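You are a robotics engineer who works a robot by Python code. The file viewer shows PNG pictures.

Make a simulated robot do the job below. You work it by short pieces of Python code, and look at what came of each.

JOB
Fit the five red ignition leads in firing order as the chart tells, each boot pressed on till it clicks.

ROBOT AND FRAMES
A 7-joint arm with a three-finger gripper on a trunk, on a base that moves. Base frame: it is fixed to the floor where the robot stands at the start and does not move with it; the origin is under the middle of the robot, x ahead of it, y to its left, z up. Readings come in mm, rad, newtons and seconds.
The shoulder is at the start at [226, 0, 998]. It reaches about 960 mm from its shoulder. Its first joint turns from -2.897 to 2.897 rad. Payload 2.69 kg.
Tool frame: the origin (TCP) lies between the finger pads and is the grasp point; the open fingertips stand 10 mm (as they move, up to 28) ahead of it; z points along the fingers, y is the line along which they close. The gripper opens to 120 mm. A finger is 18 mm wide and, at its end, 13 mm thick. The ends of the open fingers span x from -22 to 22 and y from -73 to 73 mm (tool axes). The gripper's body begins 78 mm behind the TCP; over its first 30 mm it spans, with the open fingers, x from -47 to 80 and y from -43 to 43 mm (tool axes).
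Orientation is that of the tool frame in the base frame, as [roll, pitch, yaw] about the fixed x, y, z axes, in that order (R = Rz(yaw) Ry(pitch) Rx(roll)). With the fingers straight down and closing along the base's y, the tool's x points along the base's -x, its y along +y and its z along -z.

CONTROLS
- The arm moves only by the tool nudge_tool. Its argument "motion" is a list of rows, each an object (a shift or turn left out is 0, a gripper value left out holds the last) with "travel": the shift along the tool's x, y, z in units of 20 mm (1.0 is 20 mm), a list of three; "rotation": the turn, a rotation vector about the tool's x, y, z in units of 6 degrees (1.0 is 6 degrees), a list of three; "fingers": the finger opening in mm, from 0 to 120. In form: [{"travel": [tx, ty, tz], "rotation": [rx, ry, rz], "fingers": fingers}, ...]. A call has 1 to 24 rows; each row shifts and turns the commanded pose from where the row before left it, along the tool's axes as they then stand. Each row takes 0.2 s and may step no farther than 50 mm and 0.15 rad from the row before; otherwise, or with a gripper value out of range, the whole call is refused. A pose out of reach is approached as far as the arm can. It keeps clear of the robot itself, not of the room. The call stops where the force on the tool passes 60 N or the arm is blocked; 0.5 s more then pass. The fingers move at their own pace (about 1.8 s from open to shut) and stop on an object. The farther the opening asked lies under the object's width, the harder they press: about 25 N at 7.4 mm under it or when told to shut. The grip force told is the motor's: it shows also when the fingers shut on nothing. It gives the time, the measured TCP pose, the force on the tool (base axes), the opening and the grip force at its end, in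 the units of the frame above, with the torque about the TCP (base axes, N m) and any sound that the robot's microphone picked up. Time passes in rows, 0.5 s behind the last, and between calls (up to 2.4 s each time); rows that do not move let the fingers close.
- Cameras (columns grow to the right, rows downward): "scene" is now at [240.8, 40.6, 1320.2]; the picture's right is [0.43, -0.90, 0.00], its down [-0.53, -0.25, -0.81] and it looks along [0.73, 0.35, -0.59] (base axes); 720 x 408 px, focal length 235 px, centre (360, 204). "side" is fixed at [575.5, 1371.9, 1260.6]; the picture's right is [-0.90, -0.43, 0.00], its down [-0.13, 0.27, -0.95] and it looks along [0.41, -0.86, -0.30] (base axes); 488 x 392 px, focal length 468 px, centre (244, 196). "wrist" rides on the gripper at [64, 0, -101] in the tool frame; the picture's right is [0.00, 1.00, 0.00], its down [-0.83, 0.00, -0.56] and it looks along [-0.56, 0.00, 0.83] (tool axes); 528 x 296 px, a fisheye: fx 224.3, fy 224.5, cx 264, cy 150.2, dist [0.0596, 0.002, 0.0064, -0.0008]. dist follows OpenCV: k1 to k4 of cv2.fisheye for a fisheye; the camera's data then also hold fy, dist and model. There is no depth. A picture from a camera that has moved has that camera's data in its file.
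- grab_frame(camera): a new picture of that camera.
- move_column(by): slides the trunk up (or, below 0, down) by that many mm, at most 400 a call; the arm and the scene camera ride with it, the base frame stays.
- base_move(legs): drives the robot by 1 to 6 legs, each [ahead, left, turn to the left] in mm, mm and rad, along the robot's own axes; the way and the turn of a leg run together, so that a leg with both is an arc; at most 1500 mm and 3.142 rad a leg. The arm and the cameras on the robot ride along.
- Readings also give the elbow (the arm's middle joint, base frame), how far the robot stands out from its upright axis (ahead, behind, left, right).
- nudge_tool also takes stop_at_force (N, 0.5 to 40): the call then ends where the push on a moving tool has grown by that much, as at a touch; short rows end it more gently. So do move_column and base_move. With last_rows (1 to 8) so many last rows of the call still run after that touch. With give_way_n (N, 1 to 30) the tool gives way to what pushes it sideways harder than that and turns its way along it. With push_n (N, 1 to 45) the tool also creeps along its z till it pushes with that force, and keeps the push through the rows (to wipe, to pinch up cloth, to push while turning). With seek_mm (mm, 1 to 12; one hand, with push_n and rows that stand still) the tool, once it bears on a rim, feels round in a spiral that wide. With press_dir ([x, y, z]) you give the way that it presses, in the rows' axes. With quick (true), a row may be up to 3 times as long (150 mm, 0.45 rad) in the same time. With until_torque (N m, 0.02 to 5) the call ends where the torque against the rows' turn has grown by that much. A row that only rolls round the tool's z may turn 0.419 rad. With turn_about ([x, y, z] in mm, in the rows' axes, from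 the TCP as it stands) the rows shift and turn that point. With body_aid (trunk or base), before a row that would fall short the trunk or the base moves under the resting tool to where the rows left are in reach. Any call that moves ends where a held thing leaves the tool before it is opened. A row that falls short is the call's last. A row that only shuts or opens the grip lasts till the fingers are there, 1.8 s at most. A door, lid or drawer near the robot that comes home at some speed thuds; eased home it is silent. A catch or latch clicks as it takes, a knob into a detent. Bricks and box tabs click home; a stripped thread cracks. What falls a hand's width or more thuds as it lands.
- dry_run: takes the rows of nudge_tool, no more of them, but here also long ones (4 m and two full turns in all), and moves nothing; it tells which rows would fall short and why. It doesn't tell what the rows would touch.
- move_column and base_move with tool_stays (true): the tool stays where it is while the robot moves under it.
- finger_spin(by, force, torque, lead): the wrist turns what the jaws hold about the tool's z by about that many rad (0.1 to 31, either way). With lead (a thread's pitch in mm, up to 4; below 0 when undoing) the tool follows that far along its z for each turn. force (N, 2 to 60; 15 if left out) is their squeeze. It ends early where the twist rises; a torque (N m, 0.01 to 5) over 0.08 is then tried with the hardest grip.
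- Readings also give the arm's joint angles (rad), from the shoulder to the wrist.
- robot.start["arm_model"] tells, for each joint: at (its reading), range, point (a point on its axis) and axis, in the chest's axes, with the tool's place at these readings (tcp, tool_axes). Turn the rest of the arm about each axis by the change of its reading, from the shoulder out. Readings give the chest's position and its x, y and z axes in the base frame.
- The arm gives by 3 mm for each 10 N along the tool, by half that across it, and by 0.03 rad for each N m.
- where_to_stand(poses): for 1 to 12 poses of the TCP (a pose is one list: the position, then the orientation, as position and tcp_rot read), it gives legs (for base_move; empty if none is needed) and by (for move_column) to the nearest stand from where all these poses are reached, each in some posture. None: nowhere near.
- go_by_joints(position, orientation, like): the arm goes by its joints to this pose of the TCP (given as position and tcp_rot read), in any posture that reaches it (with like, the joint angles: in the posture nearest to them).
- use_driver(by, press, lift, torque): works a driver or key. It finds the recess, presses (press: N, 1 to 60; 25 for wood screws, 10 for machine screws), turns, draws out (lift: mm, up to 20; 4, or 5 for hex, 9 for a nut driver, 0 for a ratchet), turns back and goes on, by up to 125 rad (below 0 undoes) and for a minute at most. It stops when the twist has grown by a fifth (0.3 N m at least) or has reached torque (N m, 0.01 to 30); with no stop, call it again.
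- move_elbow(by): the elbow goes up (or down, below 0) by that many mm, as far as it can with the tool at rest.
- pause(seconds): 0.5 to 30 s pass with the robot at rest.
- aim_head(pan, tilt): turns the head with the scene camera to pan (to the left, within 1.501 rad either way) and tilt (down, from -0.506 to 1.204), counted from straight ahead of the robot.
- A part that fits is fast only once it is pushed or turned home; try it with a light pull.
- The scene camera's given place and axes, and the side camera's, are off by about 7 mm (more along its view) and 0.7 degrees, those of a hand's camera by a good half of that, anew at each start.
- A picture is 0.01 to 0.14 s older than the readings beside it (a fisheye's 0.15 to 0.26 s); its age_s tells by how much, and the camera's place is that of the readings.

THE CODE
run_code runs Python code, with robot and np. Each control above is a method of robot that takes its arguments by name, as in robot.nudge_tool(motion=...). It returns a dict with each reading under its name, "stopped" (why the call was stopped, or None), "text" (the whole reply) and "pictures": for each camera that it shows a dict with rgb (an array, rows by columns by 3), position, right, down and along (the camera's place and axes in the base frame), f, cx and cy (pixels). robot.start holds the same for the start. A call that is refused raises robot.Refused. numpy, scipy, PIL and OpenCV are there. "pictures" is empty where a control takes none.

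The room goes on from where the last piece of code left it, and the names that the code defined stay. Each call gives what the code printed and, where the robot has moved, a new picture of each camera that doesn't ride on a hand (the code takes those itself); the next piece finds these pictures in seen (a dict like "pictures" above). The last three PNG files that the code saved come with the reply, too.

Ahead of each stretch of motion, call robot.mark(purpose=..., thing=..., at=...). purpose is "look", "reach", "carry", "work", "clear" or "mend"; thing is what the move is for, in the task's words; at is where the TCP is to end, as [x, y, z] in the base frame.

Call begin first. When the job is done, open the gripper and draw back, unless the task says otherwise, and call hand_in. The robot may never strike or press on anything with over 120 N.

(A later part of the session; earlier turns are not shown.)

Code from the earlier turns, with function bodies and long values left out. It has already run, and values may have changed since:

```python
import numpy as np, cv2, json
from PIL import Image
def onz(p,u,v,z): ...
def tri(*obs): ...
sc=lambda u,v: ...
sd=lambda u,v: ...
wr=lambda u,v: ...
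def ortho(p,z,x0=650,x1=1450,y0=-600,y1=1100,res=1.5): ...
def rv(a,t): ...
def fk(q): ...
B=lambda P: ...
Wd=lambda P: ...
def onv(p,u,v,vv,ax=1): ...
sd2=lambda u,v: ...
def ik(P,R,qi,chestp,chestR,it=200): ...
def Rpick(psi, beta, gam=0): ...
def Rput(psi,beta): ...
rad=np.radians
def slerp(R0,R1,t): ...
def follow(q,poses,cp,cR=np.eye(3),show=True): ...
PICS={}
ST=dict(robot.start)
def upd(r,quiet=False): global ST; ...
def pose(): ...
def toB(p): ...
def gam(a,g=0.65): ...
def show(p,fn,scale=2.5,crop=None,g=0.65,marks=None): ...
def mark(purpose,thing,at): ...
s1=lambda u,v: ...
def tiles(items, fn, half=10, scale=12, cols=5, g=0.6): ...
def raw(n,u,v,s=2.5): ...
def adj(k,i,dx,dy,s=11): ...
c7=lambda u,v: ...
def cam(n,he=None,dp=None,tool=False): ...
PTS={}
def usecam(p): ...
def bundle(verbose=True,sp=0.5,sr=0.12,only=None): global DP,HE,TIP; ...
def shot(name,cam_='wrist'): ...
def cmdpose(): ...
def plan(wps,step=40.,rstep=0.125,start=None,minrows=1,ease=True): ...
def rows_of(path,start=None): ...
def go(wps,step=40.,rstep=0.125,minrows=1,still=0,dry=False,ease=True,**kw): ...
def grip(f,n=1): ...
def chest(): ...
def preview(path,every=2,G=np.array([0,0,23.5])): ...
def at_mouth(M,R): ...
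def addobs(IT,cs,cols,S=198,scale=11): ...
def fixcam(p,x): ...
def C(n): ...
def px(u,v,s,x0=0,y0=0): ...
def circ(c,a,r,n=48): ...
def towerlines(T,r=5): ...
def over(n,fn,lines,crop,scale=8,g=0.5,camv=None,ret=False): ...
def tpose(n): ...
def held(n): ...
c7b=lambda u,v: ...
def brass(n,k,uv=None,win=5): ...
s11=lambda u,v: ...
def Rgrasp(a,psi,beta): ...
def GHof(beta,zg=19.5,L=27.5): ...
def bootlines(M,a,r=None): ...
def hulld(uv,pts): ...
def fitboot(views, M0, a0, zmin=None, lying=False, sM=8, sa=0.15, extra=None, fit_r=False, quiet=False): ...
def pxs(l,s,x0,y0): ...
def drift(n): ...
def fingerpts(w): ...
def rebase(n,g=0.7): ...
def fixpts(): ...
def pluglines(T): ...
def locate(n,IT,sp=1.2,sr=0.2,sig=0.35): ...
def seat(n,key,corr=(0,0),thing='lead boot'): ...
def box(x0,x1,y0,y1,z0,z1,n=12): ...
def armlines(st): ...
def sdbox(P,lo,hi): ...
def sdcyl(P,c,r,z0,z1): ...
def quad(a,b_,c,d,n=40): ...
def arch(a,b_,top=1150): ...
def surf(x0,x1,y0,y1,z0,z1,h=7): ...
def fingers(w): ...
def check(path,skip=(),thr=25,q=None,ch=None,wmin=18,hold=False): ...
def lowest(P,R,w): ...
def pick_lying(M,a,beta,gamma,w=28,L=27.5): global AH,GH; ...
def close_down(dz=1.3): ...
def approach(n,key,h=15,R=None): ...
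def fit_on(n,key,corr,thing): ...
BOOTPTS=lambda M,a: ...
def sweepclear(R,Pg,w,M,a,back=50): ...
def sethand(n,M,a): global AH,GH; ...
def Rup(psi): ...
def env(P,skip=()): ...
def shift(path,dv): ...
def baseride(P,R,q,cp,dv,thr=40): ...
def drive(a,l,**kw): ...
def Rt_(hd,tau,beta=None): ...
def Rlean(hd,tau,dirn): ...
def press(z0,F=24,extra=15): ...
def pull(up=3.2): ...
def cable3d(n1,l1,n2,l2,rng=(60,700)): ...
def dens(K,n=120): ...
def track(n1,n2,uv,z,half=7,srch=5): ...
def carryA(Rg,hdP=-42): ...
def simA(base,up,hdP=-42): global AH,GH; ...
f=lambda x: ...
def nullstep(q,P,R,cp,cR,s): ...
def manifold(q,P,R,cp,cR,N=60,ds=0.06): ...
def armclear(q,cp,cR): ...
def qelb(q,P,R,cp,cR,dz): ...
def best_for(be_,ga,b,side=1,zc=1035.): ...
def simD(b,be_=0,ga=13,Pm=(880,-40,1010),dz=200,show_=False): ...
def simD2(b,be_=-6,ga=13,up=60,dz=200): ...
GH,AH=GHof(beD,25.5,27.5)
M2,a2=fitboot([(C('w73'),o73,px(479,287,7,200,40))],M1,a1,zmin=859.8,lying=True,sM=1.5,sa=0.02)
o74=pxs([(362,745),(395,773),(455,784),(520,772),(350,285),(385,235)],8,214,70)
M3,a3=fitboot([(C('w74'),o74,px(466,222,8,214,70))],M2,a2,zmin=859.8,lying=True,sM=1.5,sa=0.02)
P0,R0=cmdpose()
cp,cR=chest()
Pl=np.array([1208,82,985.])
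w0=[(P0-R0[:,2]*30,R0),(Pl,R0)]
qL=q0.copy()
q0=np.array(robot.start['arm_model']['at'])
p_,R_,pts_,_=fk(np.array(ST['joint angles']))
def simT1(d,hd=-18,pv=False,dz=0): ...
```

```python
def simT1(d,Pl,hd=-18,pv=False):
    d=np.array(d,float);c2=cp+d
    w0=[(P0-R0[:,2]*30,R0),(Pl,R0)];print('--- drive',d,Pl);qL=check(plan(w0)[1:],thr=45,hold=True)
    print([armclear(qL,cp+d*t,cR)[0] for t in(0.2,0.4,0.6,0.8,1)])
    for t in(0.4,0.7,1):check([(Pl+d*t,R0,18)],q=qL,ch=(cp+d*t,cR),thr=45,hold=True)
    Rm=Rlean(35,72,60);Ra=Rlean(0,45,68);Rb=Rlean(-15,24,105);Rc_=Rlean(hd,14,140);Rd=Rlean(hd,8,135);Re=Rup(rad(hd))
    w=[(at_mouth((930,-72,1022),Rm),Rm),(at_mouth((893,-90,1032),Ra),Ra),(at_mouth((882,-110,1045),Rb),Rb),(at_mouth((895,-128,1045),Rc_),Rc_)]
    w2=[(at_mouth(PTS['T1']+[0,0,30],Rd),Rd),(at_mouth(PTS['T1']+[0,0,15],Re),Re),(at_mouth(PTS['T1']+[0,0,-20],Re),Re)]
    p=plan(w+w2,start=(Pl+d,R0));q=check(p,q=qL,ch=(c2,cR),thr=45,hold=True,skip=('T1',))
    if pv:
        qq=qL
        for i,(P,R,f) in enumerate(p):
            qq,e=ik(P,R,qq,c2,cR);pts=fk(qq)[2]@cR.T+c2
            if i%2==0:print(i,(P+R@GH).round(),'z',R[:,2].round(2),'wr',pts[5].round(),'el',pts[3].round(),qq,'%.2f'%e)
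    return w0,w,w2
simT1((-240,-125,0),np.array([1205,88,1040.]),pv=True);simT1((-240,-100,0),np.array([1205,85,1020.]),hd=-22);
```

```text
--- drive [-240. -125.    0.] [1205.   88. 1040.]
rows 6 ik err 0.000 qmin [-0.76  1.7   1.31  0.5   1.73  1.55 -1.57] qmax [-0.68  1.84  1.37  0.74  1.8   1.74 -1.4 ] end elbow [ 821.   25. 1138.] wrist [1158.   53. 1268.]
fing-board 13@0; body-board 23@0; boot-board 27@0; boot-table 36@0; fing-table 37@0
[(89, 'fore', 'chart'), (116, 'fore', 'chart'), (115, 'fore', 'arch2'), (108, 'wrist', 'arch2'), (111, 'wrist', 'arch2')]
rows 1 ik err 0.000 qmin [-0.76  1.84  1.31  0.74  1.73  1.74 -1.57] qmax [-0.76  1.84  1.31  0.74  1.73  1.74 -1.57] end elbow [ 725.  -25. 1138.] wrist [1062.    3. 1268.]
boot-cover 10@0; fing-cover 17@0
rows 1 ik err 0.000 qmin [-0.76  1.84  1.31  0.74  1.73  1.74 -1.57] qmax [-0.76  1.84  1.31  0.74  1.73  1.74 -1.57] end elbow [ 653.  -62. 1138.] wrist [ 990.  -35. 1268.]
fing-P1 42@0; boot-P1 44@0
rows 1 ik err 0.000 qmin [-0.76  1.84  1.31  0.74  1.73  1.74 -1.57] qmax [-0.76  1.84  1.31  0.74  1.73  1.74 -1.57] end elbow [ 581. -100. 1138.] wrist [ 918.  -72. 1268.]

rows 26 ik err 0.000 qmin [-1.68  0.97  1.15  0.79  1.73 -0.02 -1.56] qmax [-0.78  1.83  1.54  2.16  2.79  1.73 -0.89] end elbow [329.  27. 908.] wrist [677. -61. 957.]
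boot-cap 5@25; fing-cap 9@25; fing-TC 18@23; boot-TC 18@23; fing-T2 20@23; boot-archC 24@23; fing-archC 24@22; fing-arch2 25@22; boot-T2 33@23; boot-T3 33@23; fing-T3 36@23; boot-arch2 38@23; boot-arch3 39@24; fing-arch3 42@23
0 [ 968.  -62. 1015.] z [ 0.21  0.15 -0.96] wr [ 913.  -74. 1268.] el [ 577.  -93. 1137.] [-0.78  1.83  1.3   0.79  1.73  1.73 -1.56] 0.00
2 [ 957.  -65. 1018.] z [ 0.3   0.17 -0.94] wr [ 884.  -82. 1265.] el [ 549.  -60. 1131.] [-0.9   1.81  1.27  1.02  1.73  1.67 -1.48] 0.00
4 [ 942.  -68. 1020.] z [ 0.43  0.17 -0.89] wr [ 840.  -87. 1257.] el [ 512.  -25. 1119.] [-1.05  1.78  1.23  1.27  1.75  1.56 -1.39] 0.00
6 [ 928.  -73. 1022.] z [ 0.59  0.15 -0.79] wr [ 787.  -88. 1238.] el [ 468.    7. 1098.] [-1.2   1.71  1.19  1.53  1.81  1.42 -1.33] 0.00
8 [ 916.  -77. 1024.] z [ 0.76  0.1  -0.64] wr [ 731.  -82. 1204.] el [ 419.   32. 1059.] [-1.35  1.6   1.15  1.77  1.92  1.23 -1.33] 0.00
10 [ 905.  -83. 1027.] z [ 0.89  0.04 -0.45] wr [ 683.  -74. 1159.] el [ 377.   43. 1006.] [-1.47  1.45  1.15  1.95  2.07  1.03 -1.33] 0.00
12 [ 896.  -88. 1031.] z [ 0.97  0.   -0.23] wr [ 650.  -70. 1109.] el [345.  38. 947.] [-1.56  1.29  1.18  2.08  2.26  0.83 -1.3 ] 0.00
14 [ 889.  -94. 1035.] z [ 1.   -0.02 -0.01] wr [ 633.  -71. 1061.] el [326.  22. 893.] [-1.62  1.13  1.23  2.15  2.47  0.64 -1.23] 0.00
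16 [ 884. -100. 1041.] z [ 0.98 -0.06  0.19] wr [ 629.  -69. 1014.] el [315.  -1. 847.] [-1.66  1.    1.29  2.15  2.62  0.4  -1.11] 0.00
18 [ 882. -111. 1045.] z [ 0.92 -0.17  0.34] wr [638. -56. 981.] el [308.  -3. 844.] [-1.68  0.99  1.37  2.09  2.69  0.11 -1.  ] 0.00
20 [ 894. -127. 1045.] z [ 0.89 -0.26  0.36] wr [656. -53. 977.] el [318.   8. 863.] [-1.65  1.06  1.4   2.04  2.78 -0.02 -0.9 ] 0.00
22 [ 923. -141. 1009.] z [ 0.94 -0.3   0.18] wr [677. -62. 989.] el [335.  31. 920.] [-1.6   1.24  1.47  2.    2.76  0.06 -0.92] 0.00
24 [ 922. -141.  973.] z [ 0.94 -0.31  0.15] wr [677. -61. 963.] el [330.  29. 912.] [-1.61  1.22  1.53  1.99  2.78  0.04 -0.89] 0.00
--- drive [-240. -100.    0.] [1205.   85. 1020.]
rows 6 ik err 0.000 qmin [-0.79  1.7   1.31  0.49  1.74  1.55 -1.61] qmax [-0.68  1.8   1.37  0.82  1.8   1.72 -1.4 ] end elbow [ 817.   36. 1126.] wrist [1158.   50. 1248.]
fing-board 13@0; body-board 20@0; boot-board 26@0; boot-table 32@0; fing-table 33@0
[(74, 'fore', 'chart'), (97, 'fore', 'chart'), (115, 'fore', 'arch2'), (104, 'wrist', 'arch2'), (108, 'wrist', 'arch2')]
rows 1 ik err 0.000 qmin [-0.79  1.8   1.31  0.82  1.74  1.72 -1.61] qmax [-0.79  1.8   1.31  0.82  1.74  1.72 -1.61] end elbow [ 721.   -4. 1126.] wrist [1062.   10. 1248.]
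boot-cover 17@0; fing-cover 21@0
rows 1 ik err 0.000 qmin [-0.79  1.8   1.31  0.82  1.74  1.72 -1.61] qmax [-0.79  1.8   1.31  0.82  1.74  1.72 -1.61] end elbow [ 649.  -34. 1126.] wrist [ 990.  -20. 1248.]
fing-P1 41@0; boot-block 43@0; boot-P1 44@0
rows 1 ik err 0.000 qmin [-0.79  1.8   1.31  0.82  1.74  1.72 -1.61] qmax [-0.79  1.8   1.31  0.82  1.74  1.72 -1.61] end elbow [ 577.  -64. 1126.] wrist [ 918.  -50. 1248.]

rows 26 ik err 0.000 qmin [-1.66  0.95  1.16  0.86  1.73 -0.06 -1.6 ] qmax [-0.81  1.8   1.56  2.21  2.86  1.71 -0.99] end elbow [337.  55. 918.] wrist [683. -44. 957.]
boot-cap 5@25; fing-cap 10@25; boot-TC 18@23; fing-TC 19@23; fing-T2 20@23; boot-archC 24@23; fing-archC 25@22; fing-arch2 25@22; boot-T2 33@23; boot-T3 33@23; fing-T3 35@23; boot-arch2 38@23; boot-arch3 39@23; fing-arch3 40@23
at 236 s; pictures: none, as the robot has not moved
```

```python
def simT1(d,Pl,hd=-35,pv=False,ld=105):
    d=np.array(d,float);c2=cp+d
    w0=[(P0-R0[:,2]*30,R0),(Pl,R0)];print('--- drive',d,Pl,hd);qL=check(plan(w0)[1:],thr=0,hold=True)
    Rm=Rlean(30,72,55);Ra=Rlean(-12,45,55);Rb=Rlean(hd+3,22,85);Rc_=Rlean(hd,13,ld);Rd=Rlean(hd,7,ld);Re=Rup(rad(hd))
    w=[(at_mouth((930,-45,1000),Rm),Rm),(at_mouth((890,-80,1020),Ra),Ra),(at_mouth((878,-112,1040),Rb),Rb),(at_mouth((893,-135,1042),Rc_),Rc_)]
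    w2=[(at_mouth(PTS['T1']+[0,0,30],Rd),Rd),(at_mouth(PTS['T1']+[0,0,15],Re),Re),(at_mouth(PTS['T1']+[0,0,-20],Re),Re)]
    p=plan(w+w2,start=(Pl+d,R0));q=check(p,q=qL,ch=(c2,cR),thr=45,hold=True,skip=('T1',))
    if pv:
        qq=qL
        for i,(P,R,f) in enumerate(p):
            qq,e=ik(P,R,qq,c2,cR);pts=fk(qq)[2]@cR.T+c2
            if i%2==0:print(i,(P+R@GH).round(),'z',R[:,2].round(2),'wr',pts[5].round(),'el',pts[3].round(),qq,'%.2f'%e)
    return w0,w,w2
simT1((-215,-50,0),np.array([1207,82,995.]),pv=True);simT1((-190,-30,0),np.array([1207,82,995.]),hd=-42,pv=True,ld=95);
```

```text
--- drive [-215.  -50.    0.] [1207.   82.  995.] -35
rows 6 ik err 0.000 qmin [-0.81  1.69  1.32  0.48  1.75  1.54 -1.64] qmax [-0.67  1.77  1.38  0.87  1.8   1.69 -1.39] end elbow [ 815.   43. 1112.] wrist [1160.   47. 1223.]

rows 26 ik err 0.000 qmin [-1.74  1.06  1.13  0.92  1.74 -0.42 -1.64] qmax [-0.83  1.76  1.79  2.2   2.09  1.69 -0.45] end elbow [ 377.  123. 1037.] wrist [711.   7. 957.]
boot-cap 5@25; fing-cap 10@25; boot-TC 18@23; fing-TC 21@23; fing-T2 22@23; boot-archC 24@23; fing-archC 27@22; fing-arch2 28@22; fing-T3 30@23; boot-T2 33@23; boot-T3 33@23; fing-arch3 35@23; boot-arch2 38@23; boot-arch3 39@23; fing-block 42@0
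0 [994.   5. 972.] z [ 0.21  0.15 -0.96] wr [ 939.   -7. 1224.] el [ 595.   -1. 1112.] [-0.83  1.76  1.32  0.92  1.75  1.69 -1.64] 0.00
2 [975. -11. 981.] z [ 0.29  0.16 -0.94] wr [ 904.  -26. 1229.] el [ 567.   28. 1110.] [-0.94  1.76  1.29  1.16  1.74  1.65 -1.57] 0.00
4 [953. -28. 991.] z [ 0.41  0.15 -0.9 ] wr [ 856.  -41. 1230.] el [ 532.   57. 1104.] [-1.07  1.73  1.24  1.42  1.75  1.57 -1.48] 0.00
6 [933. -43. 999.] z [ 0.56  0.11 -0.82] wr [ 801.  -49. 1222.] el [ 492.   84. 1088.] [-1.2   1.69  1.19  1.65  1.79  1.46 -1.4 ] 0.00
8 [ 917.  -55. 1005.] z [ 0.72  0.03 -0.69] wr [ 745.  -44. 1197.] el [ 448.  106. 1054.] [-1.34  1.59  1.15  1.87  1.87  1.29 -1.34] 0.00
10 [ 905.  -64. 1010.] z [ 0.85 -0.06 -0.52] wr [ 698.  -29. 1160.] el [ 407.  116. 1001.] [-1.45  1.44  1.13  2.03  1.97  1.1  -1.28] 0.00
12 [ 896.  -73. 1015.] z [ 0.94 -0.16 -0.31] wr [ 665.  -14. 1115.] el [373. 111. 941.] [-1.55  1.27  1.15  2.14  2.05  0.9  -1.16] 0.00
14 [ 888.  -83. 1022.] z [ 0.97 -0.24 -0.11] wr [ 646.   -6. 1071.] el [349.  96. 892.] [-1.62  1.13  1.2   2.19  2.08  0.67 -0.96] 0.00
16 [ 882.  -93. 1030.] z [ 0.95 -0.3   0.1 ] wr [ 641.    1. 1028.] el [329.  84. 866.] [-1.69  1.06  1.3   2.2   2.01  0.4  -0.69] 0.00
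18 [ 878. -106. 1038.] z [ 0.88 -0.4   0.27] wr [651.   9. 993.] el [308. 122. 989.] [-1.74  1.45  1.62  2.15  1.74 -0.25 -0.46] 0.00
20 [ 889. -131. 1042.] z [ 0.8  -0.5   0.32] wr [678.   7. 986.] el [ 337.  125. 1017.] [-1.66  1.53  1.68  2.08  1.96 -0.42 -0.5 ] 0.00
22 [ 922. -141. 1009.] z [ 0.81 -0.56  0.18] wr [711.   7. 991.] el [ 374.  123. 1052.] [-1.55  1.64  1.73  1.99  2.05 -0.39 -0.49] 0.00
24 [ 922. -141.  973.] z [ 0.81 -0.57  0.15] wr [711.   7. 963.] el [ 377.  123. 1041.] [-1.54  1.61  1.79  1.97  2.09 -0.4  -0.45] 0.00
--- drive [-190.  -30.    0.] [1207.   82.  995.] -42
rows 6 ik err 0.000 qmin [-0.81  1.69  1.32  0.48  1.75  1.54 -1.64] qmax [-0.67  1.77  1.38  0.87  1.8   1.69 -1.39] end elbow [ 815.   43. 1112.] wrist [1160.   47. 1223.]

rows 27 ik err 0.000 qmin [-1.79  1.05  1.13  0.93  1.74 -0.55 -1.64] qmax [-0.83  1.76  1.84  2.29  2.23  1.69 -0.53] end elbow [ 401.  142. 1059.] wrist [731.  32. 957.]
boot-cap 5@26; fing-cap 10@26; boot-TC 18@25; fing-TC 23@25; boot-archC 24@24; fing-T2 24@25; fing-T3 27@25; fing-archC 28@23; fing-arch2 30@23; fing-arch3 33@24; boot-T2 33@25; boot-T3 33@25; fing-block 37@0; boot-arch2 38@24; boot-arch3 39@25; boot-block 39@0
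0 [1018.   24.  972.] z [ 0.21  0.15 -0.96] wr [ 963.   12. 1224.] el [ 619.   21. 1111.] [-0.83  1.76  1.32  0.93  1.74  1.69 -1.64] 0.00
2 [991.   2. 980.] z [ 0.29  0.16 -0.94] wr [ 920.  -13. 1229.] el [ 586.   54. 1109.] [-0.97  1.75  1.28  1.22  1.74  1.66 -1.61] 0.00
4 [960. -22. 990.] z [ 0.41  0.15 -0.9 ] wr [ 865.  -36. 1230.] el [ 548.   83. 1103.] [-1.1   1.73  1.23  1.51  1.74  1.59 -1.55] 0.00
6 [934. -42. 999.] z [ 0.55  0.11 -0.83] wr [ 805.  -48. 1223.] el [ 508.  108. 1089.] [-1.23  1.69  1.18  1.75  1.78  1.49 -1.48] 0.00
8 [ 916.  -55. 1004.] z [ 0.71  0.05 -0.7 ] wr [ 747.  -46. 1199.] el [ 464.  129. 1056.] [-1.36  1.59  1.14  1.97  1.88  1.34 -1.42] 0.00
10 [ 905.  -64. 1009.] z [ 0.84 -0.04 -0.53] wr [ 699.  -34. 1163.] el [ 423.  139. 1005.] [-1.48  1.45  1.13  2.14  1.99  1.16 -1.36] 0.00
12 [ 896.  -72. 1015.] z [ 0.93 -0.14 -0.33] wr [ 666.  -19. 1120.] el [388. 133. 945.] [-1.58  1.28  1.15  2.24  2.09  0.96 -1.26] 0.00
14 [ 889.  -82. 1021.] z [ 0.96 -0.23 -0.13] wr [ 648.   -5. 1076.] el [361. 117. 893.] [-1.66  1.13  1.21  2.29  2.12  0.73 -1.06] 0.00
16 [ 884.  -90. 1028.] z [ 0.95 -0.32  0.08] wr [ 645.    7. 1031.] el [338. 103. 864.] [-1.74  1.05  1.32  2.28  2.04  0.44 -0.79] 0.00
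18 [ 881.  -99. 1035.] z [ 0.87 -0.41  0.26] wr [656.  21. 990.] el [314. 140. 982.] [-1.79  1.43  1.63  2.22  1.75 -0.23 -0.53] 0.00
20 [ 879. -115. 1040.] z [ 0.77 -0.55  0.34] wr [679.  37. 978.] el [ 339.  145. 1035.] [-1.72  1.59  1.74  2.12  2.04 -0.54 -0.72] 0.00
22 [ 916. -140. 1026.] z [ 0.73 -0.63  0.26] wr [725.  29. 986.] el [ 389.  144. 1055.] [-1.58  1.65  1.75  2.01  2.14 -0.54 -0.67] 0.00
24 [ 922. -141.  989.] z [ 0.74 -0.66  0.15] wr [731.  32. 978.] el [ 399.  141. 1073.] [-1.55  1.7   1.81  1.99  2.21 -0.52 -0.64] 0.00
26 [ 922. -141.  967.] z [ 0.74 -0.66  0.15] wr [731.  32. 957.] el [ 401.  142. 1059.] [-1.55  1.67  1.84  1.98  2.23 -0.53 -0.61] 0.00
at 236 s; pictures: none, as the robot has not moved
```

```python
Pl=np.array([1207,84,995.]);w0=[(P0-R0[:,2]*30,R0),(Pl,R0)]
mark('carry','plug 1 lead boot to the yellow tower',at_mouth(PTS['T1']+[0,0,18],Rup(rad(-35))))
r=go(w0,step=28)
if not r['stopped']:
    r=drive(-215,-48)
    shot('w75');shot('s75','scene');shot('d75','side');rebase('w75',1.0)
    show(PICS['w75'],'a.png',2.5);over('w75','b.png',bootlines(*held('w75')),(214,70,324,210),8,0.5)
```

```text
P [1207.4   84.6  994. ] z [ 0.2   0.15 -0.97] x [-0.03  0.99  0.15] F [ 0.4 -0.5 -0.1] T [-0.02  0.01  0.03] w 18.1 g 24.6 stop None
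  q [-0.819, 1.765, 1.33, 0.888, 1.742, 1.684, -1.649] elbow [ 818.   45. 1116.] chest [ 447. -185. 1034.]
  >> joints allow a turn about the tool's z of: [4.538, -1.396]
  rows 8 off [ 0.4  0.6 -1. ] [ 0.29 -0.22 -0.05]
P [997.3  36.  993.8] z [ 0.2   0.15 -0.97] x [-0.03  0.99  0.15] F [ 0.6 -0.3 -0.6] T [-0.03  0.   -0.01] w 18.1 g 25.6 stop None
  q [-0.819, 1.765, 1.332, 0.888, 1.742, 1.684, -1.649] elbow [ 605.    1. 1115.] chest [ 238. -234. 1034.]
at 240 s; pictures: scene, side, a.png, b.png
```

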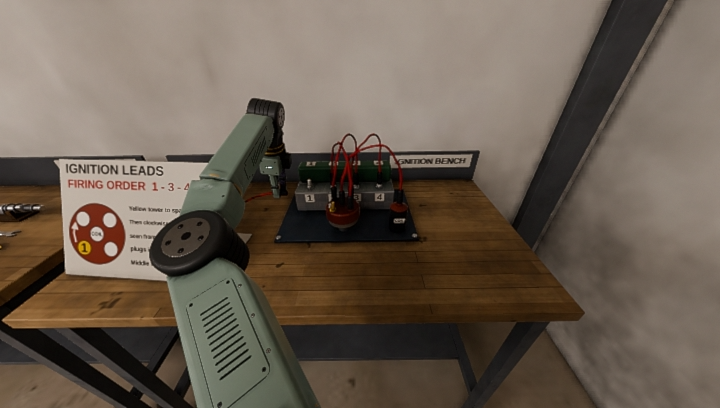

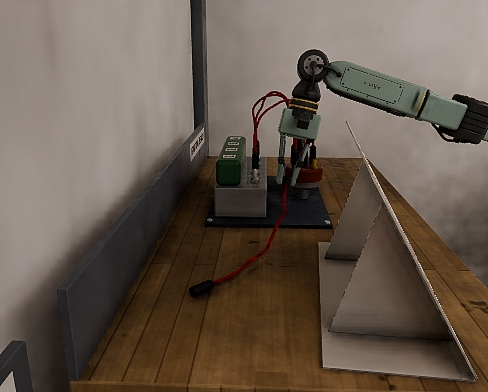

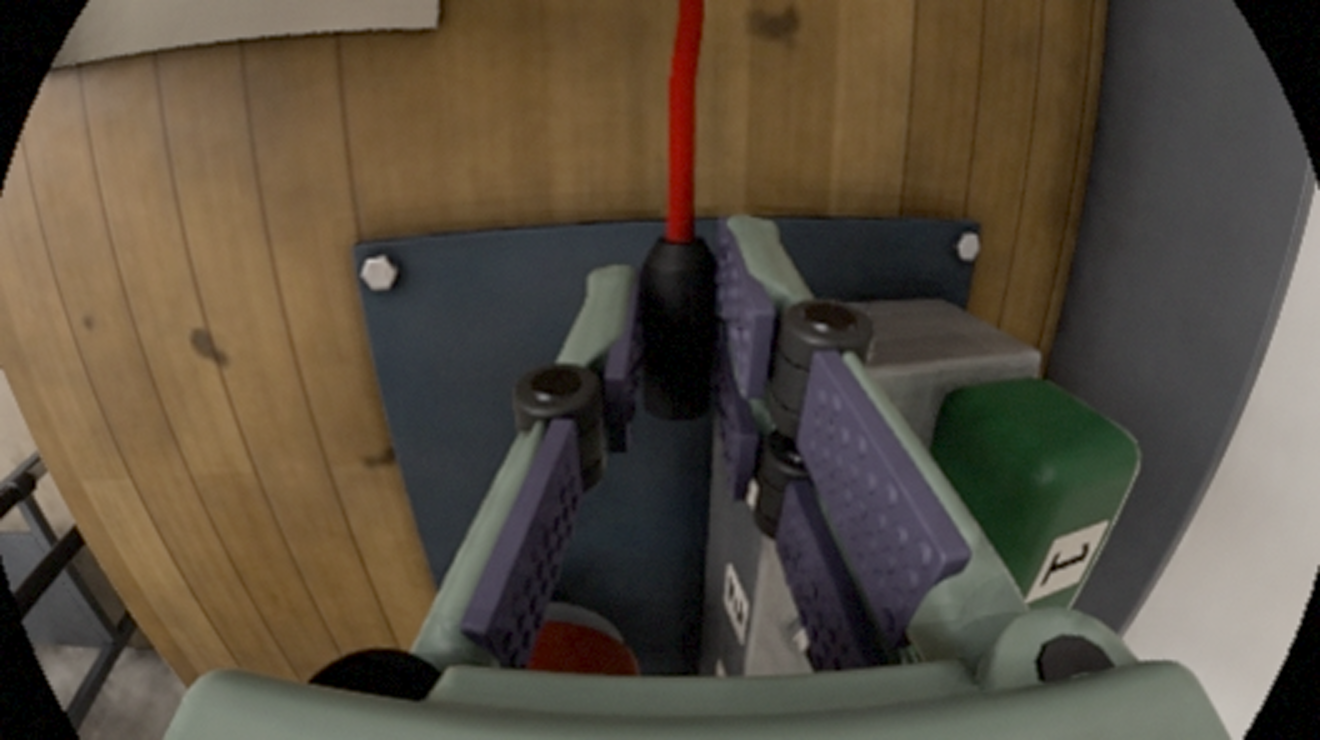

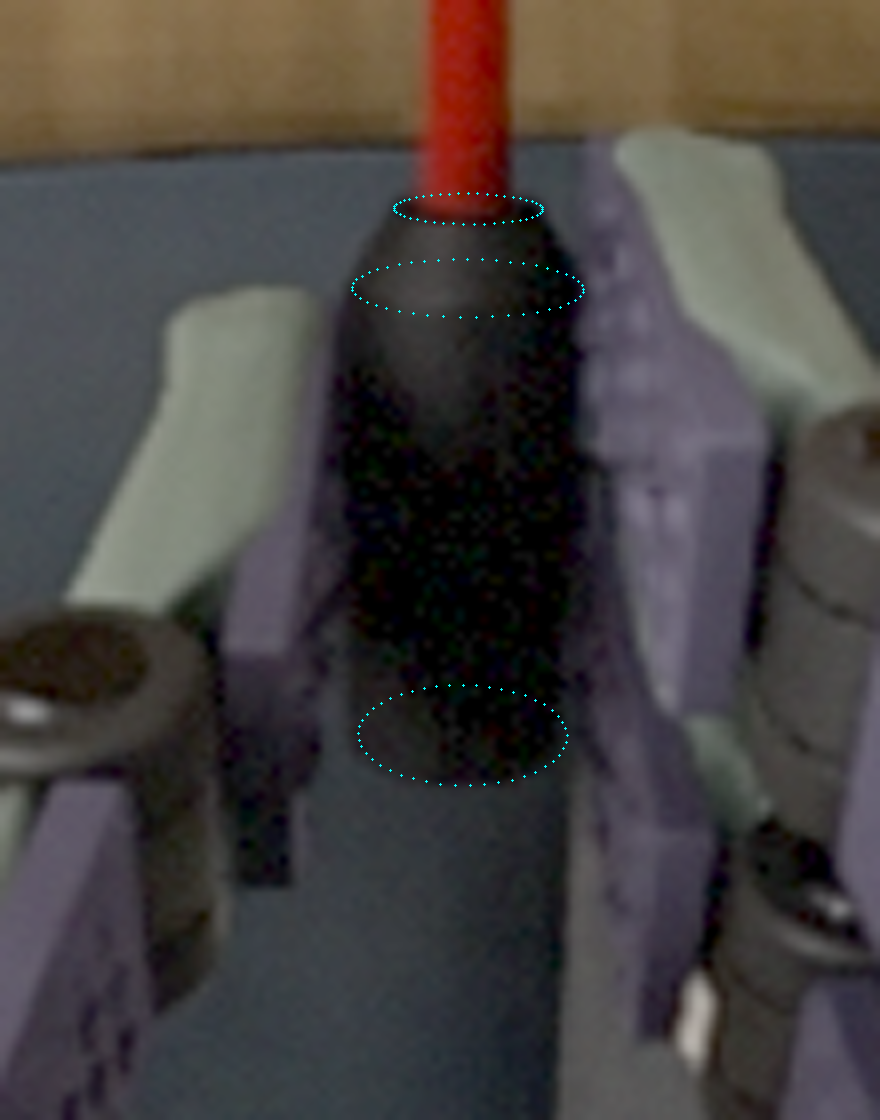

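```python
P0,R0=cmdpose();cp,cR=chest();hd=-33;ld=110
Rm=Rlean(30,72,55);Ra=Rlean(-12,45,55);Rb=Rlean(hd+3,22,88);Rc_=Rlean(hd,13,ld);Rd=Rlean(hd,7,ld);Re=Rup(rad(hd))
w=[(at_mouth((930,-45,1000),Rm),Rm),(at_mouth((888,-80,1020),Ra),Ra),(at_mouth((876,-112,1040),Rb),Rb),(at_mouth((890,-135,1042),Rc_),Rc_)]
w2=[(at_mouth(PTS['T1']+[0,0,30],Rd),Rd),(at_mouth(PTS['T1']+[0,0,15],Re),Re),(at_mouth(PTS['T1']+[0,0,-20],Re),Re)]
path=go(w+w2,dry=True,rstep=0.14);check(path,thr=35,hold=True,skip=('T1',));preview(path,2,GH)
```

```text
24 every row is in reach
rows 24 ik err 0.000 qmin [-1.76  1.04  1.13  0.93  1.74 -0.3  -1.64] qmax [-0.84  1.77  1.74  2.24  2.12  1.68 -0.42] end elbow [ 370.  125. 1006.] wrist [706.  -0. 957.]
boot-cap 5@23; fing-cap 10@23; boot-TC 18@22; fing-TC 21@22; fing-T2 22@22; boot-archC 24@21; fing-archC 27@20; fing-arch2 27@20; fing-T3 31@22; boot-T2 33@22; boot-T3 33@22
0 boot [1000.   10.  971.] a [-0.03 -1.   -0.02] z [ 0.22  0.16 -0.96] wrist [ 943.   -3. 1223.] elb [ 599.    4. 1112.] [-0.84  1.77  1.33  0.93  1.74  1.68 -1.64] e0.00
2 boot [976.  -9. 981.] a [-0.24 -0.97 -0.09] z [ 0.31  0.16 -0.94] wrist [ 902.  -25. 1229.] elb [ 566.   36. 1110.] [-0.97  1.76  1.29  1.21  1.74  1.64 -1.57] e0.00
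4 boot [950. -30. 993.] a [-0.44 -0.88 -0.2 ] z [ 0.45  0.14 -0.88] wrist [ 846.  -43. 1229.] elb [ 525.   68. 1103.] [-1.11  1.73  1.23  1.49  1.75  1.55 -1.47] e0.00
6 boot [ 926.  -47. 1001.] a [-0.56 -0.76 -0.33] z [ 0.61  0.09 -0.79] wrist [ 782.  -49. 1216.] elb [ 479.   96. 1081.] [-1.26  1.67  1.18  1.76  1.81  1.41 -1.39] e0.00
8 boot [ 910.  -59. 1007.] a [-0.56 -0.68 -0.46] z [ 0.78 -0.01 -0.62] wrist [ 722.  -37. 1182.] elb [ 430.  116. 1033.] [-1.41  1.53  1.14  1.97  1.9   1.21 -1.33] e0.00
10 boot [ 898.  -69. 1013.] a [-0.51 -0.64 -0.57] z [ 0.9  -0.12 -0.41] wrist [ 677.  -19. 1136.] elb [387. 118. 968.] [-1.53  1.35  1.14  2.12  2.    0.99 -1.22] e0.00
12 boot [ 888.  -79. 1020.] a [-0.41 -0.58 -0.7 ] z [ 0.96 -0.21 -0.18] wrist [ 649.   -8. 1086.] elb [356. 104. 906.] [-1.62  1.17  1.18  2.2   2.07  0.76 -1.05] e0.00
14 boot [ 881.  -90. 1028.] a [-0.25 -0.51 -0.82] z [ 0.96 -0.27  0.05] wrist [ 637.   -5. 1038.] elb [334.  84. 862.] [-1.69  1.05  1.27  2.24  2.1   0.5  -0.81] e0.00
16 boot [ 877. -104. 1037.] a [-0.07 -0.43 -0.9 ] z [ 0.9  -0.35  0.26] wrist [644.   1. 995.] elb [311.  96. 889.] [-1.76  1.15  1.47  2.21  1.93  0.07 -0.5 ] e0.00
18 boot [ 885. -131. 1042.] a [ 0.06 -0.25 -0.97] z [ 0.82 -0.47  0.33] wrist [670.   0. 984.] elb [329. 123. 975.] [-1.7   1.41  1.62  2.13  2.   -0.3  -0.47] e0.00
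20 boot [ 922. -141. 1010.] a [ 0.02 -0.04 -1.  ] z [ 0.83 -0.53  0.18] wrist [706.  -1. 990.] elb [ 368.  126. 1018.] [-1.59  1.54  1.67  2.04  2.07 -0.27 -0.45] e0.00
22 boot [ 922. -141.  973.] a [-0.  0. -1.] z [ 0.83 -0.54  0.15] wrist [706.  -0. 963.] elb [ 370.  125. 1010.] [-1.58  1.52  1.73  2.02  2.11 -0.29 -0.42] e0.00
23 boot [ 922. -141.  967.] a [-0.  0. -1.] z [ 0.83 -0.54  0.15] wrist [706.  -0. 957.] elb [ 370.  125. 1006.] [-1.58  1.51  1.74  2.02  2.12 -0.3  -0.42] e0.00
at 240 s; pictures: scene, side
```

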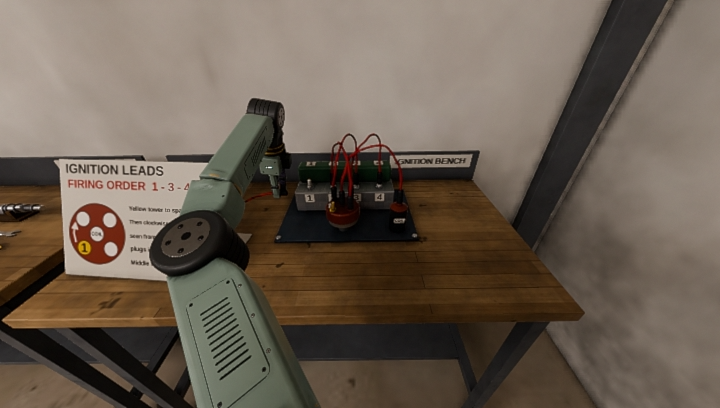

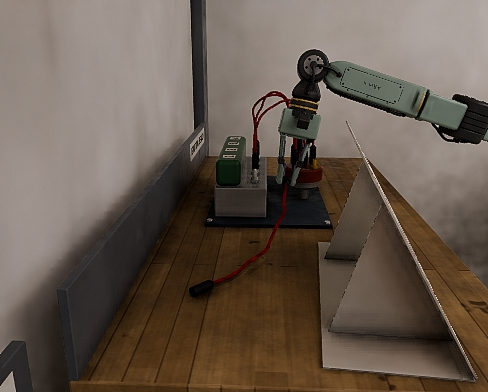

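```python
r=go(w,step=32,rstep=0.11)
shot('w76');shot('s76','scene');shot('d76','side');print(drift('w76'))
show(PICS['w76'],'a.png',2.5);show(PICS['s76'],'b.png',4,(170,110,450,330));show(PICS['d76'],'c.png',4,(200,60,488,290))
```

```text
P [ 865.9 -118.9 1060.9] z [ 0.81 -0.49  0.32] x [-0.2   0.28  0.94] F [ 1.  -0.5 -1.5] T [-0.03  0.03  0.02] w 17.5 g 24.3 stop None
  q [-1.677, 1.417, 1.618, 2.124, 2.032, -0.298, -0.459] elbow [334. 123. 977.] chest [ 238. -233. 1034.]
  >> joints allow a turn about the tool's z of: [4.189, -2.618]
  rows 26 off [-1.1 -2.5 -0.1] [-0.07  0.03 -0.12]
(array([-0.1, -0.7,  1.6]), array([-0.15,  0.23, -0.27]))
at 248 s; pictures: scene, side, a.png, b.png, c.png
```

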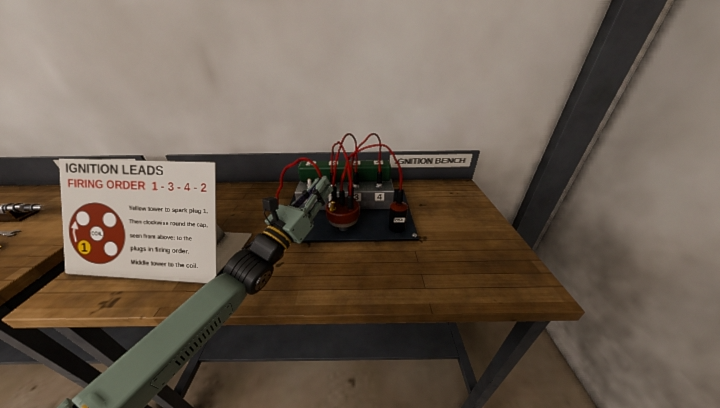

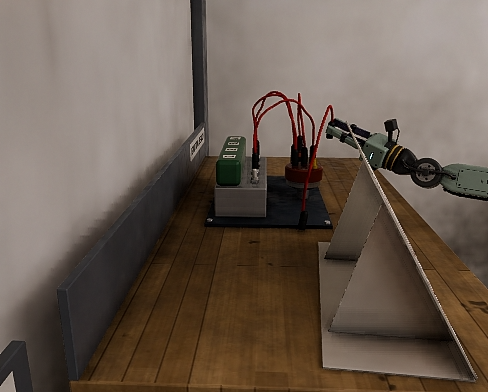

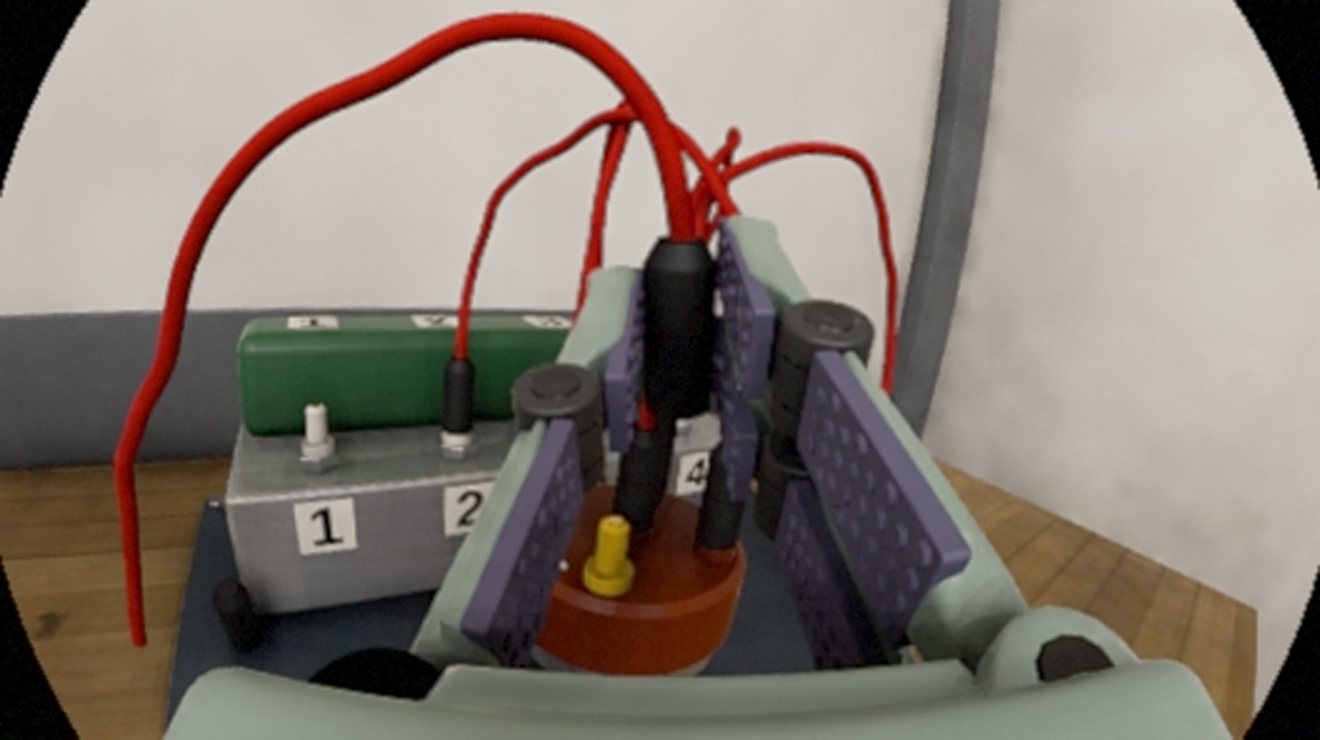

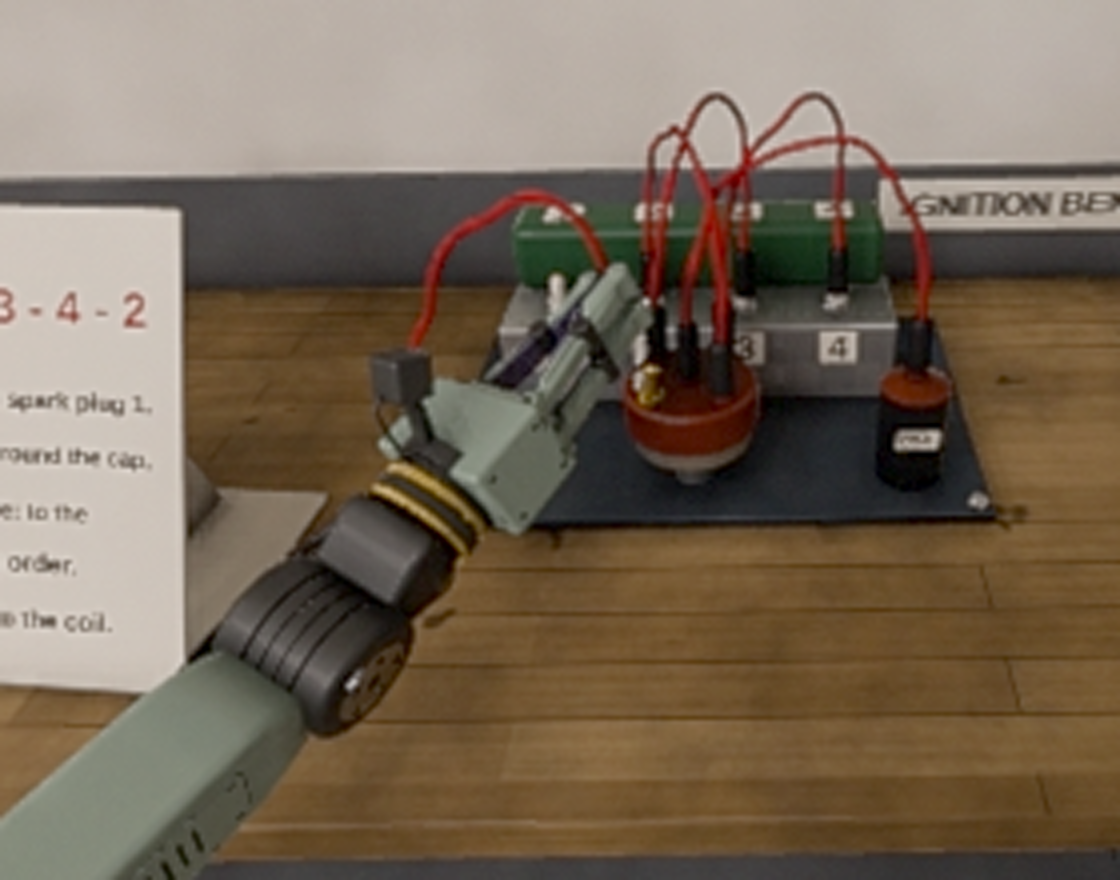

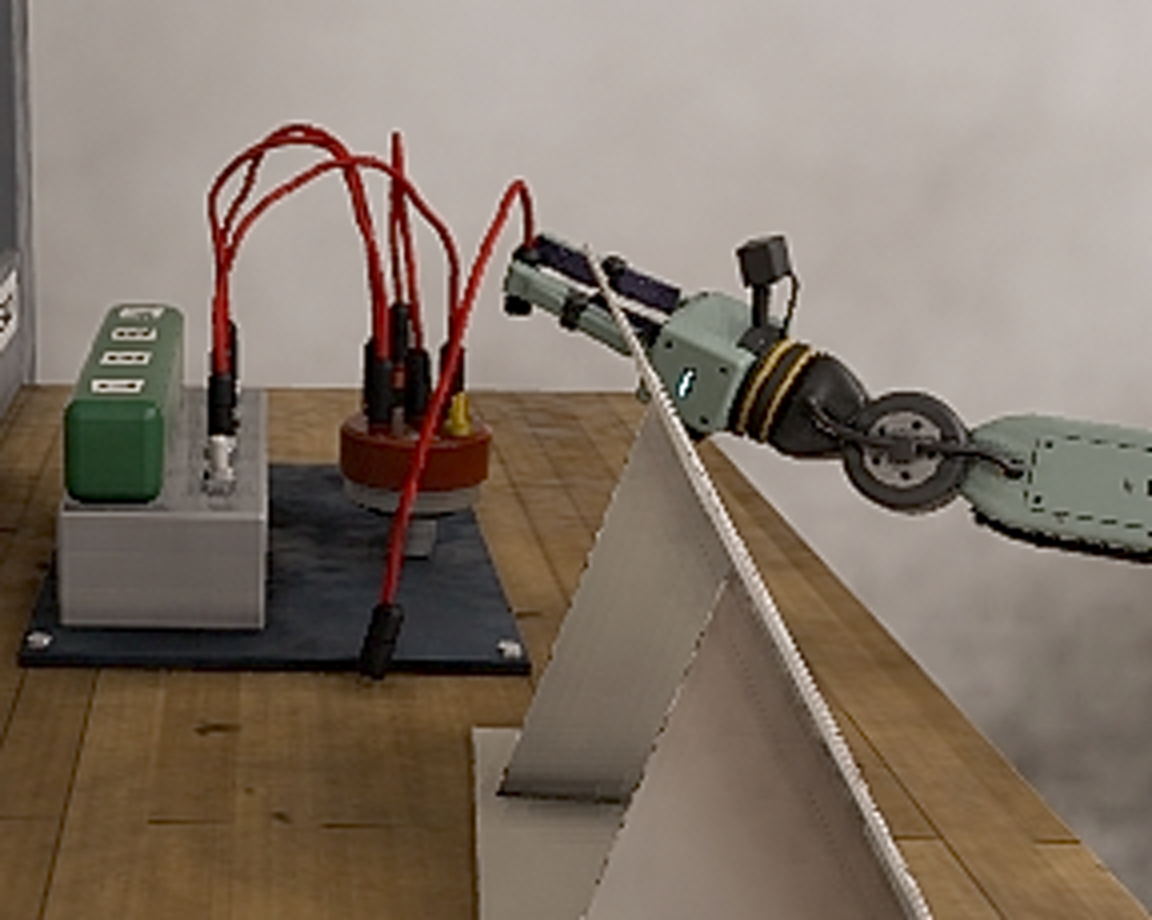

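```python
shot('w77');shot('s77','scene');shot('d77','side')
show(PICS['w77'],'a.png',2.5);over('w77','b.png',bootlines(*held('w77')),(214,70,324,210),8,0.5);show(PICS['d77'],'c.png',5,(200,70,420,260))
```

```text
at 252 s; pictures: a.png, b.png, c.png
```

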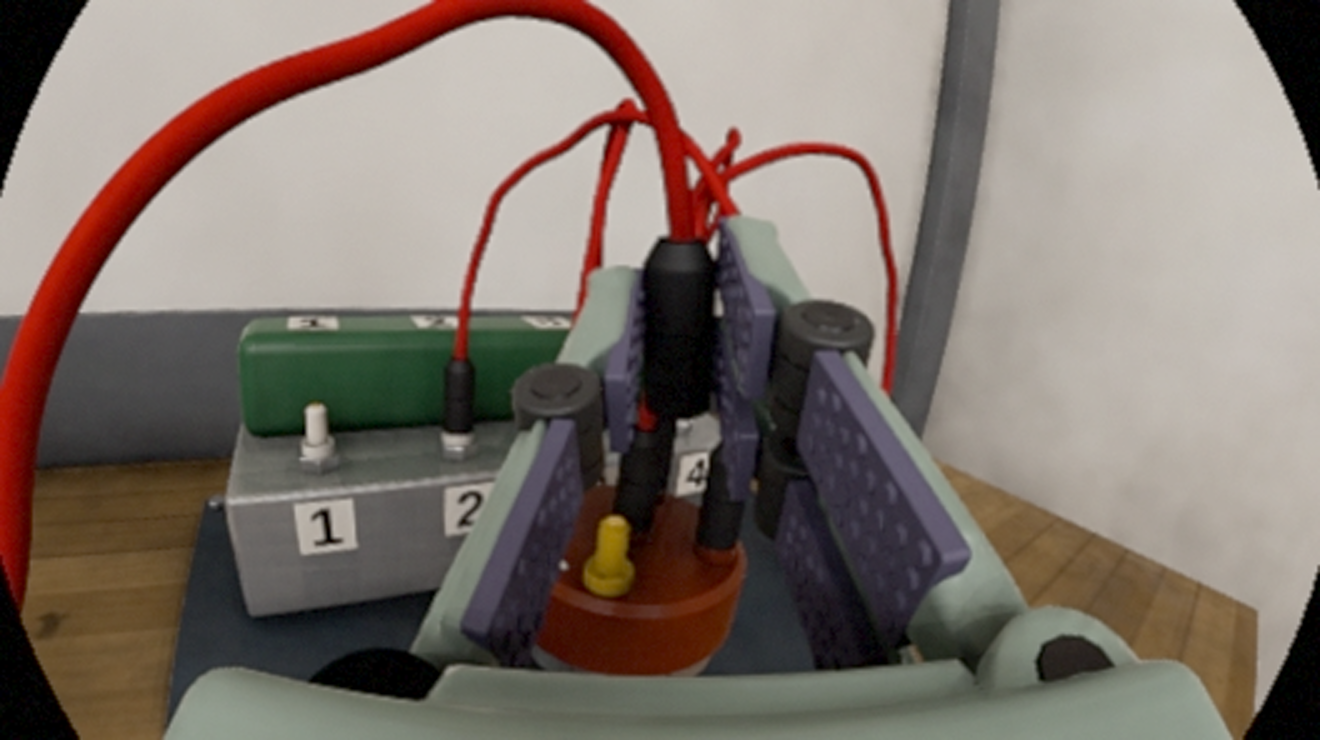

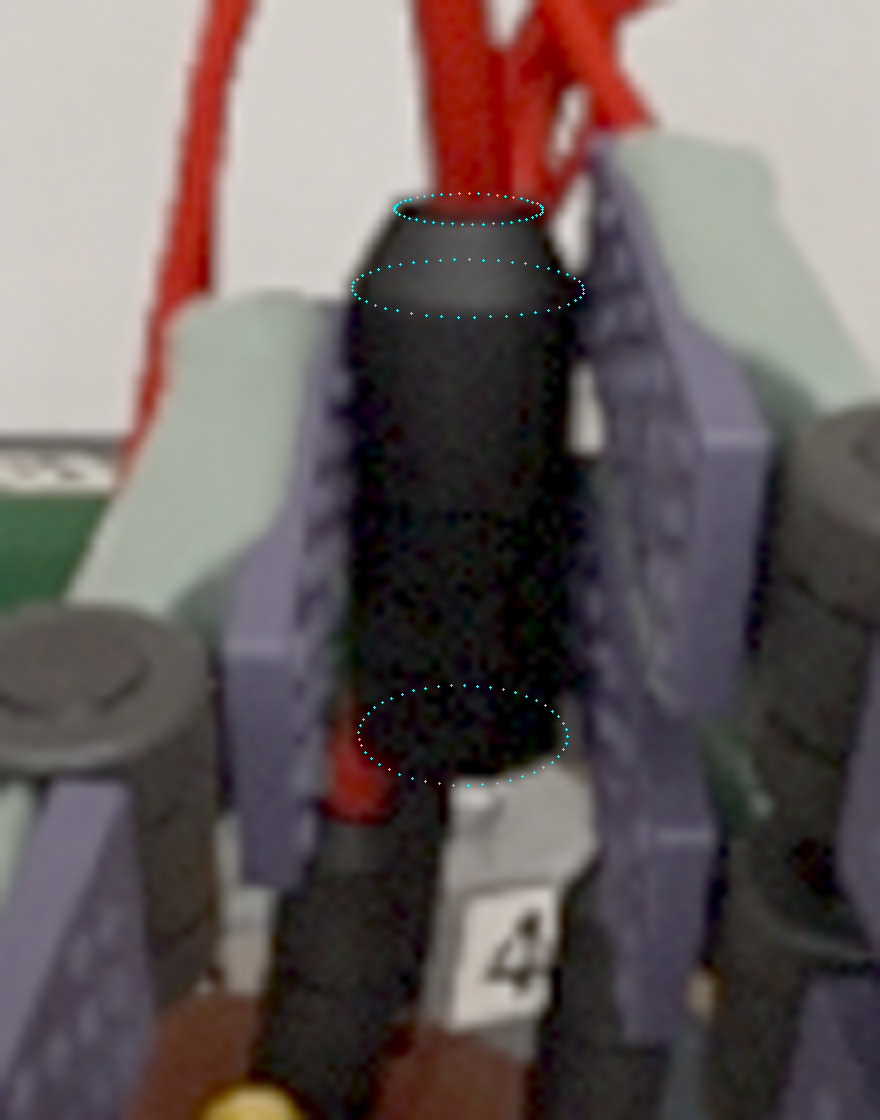

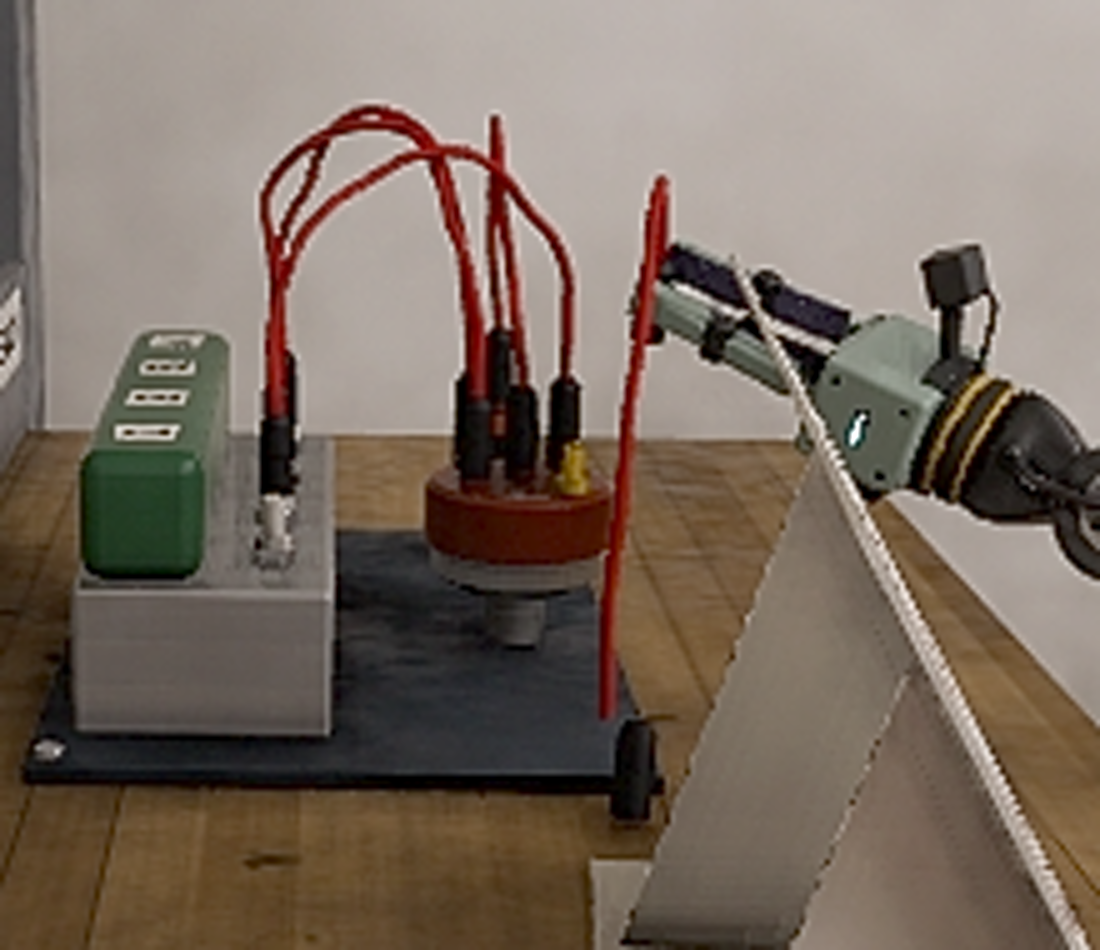

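```python
ims=[]
r=upd(robot.pause(seconds=6),quiet=True)
for i in range(6):
    r=upd(robot.pause(seconds=0.5),quiet=True)
    shot('d78_%d'%i,'side');ims.append(cv2.resize(gam(PICS['d78_%d'%i]['rgb'],0.6)[95:255,280:365],None,fx=3,fy=3,interpolation=cv2.INTER_CUBIC))
Image.fromarray(np.hstack(ims)).save('a.png');print(ST['width'],ST['grasp_force'])
shot('w78');show(PICS['w78'],'b.png',12,(234,85,304,180),0.5)
```

```text
17.5 24.8
at 263 s; pictures: scene, side, a.png, b.png
```

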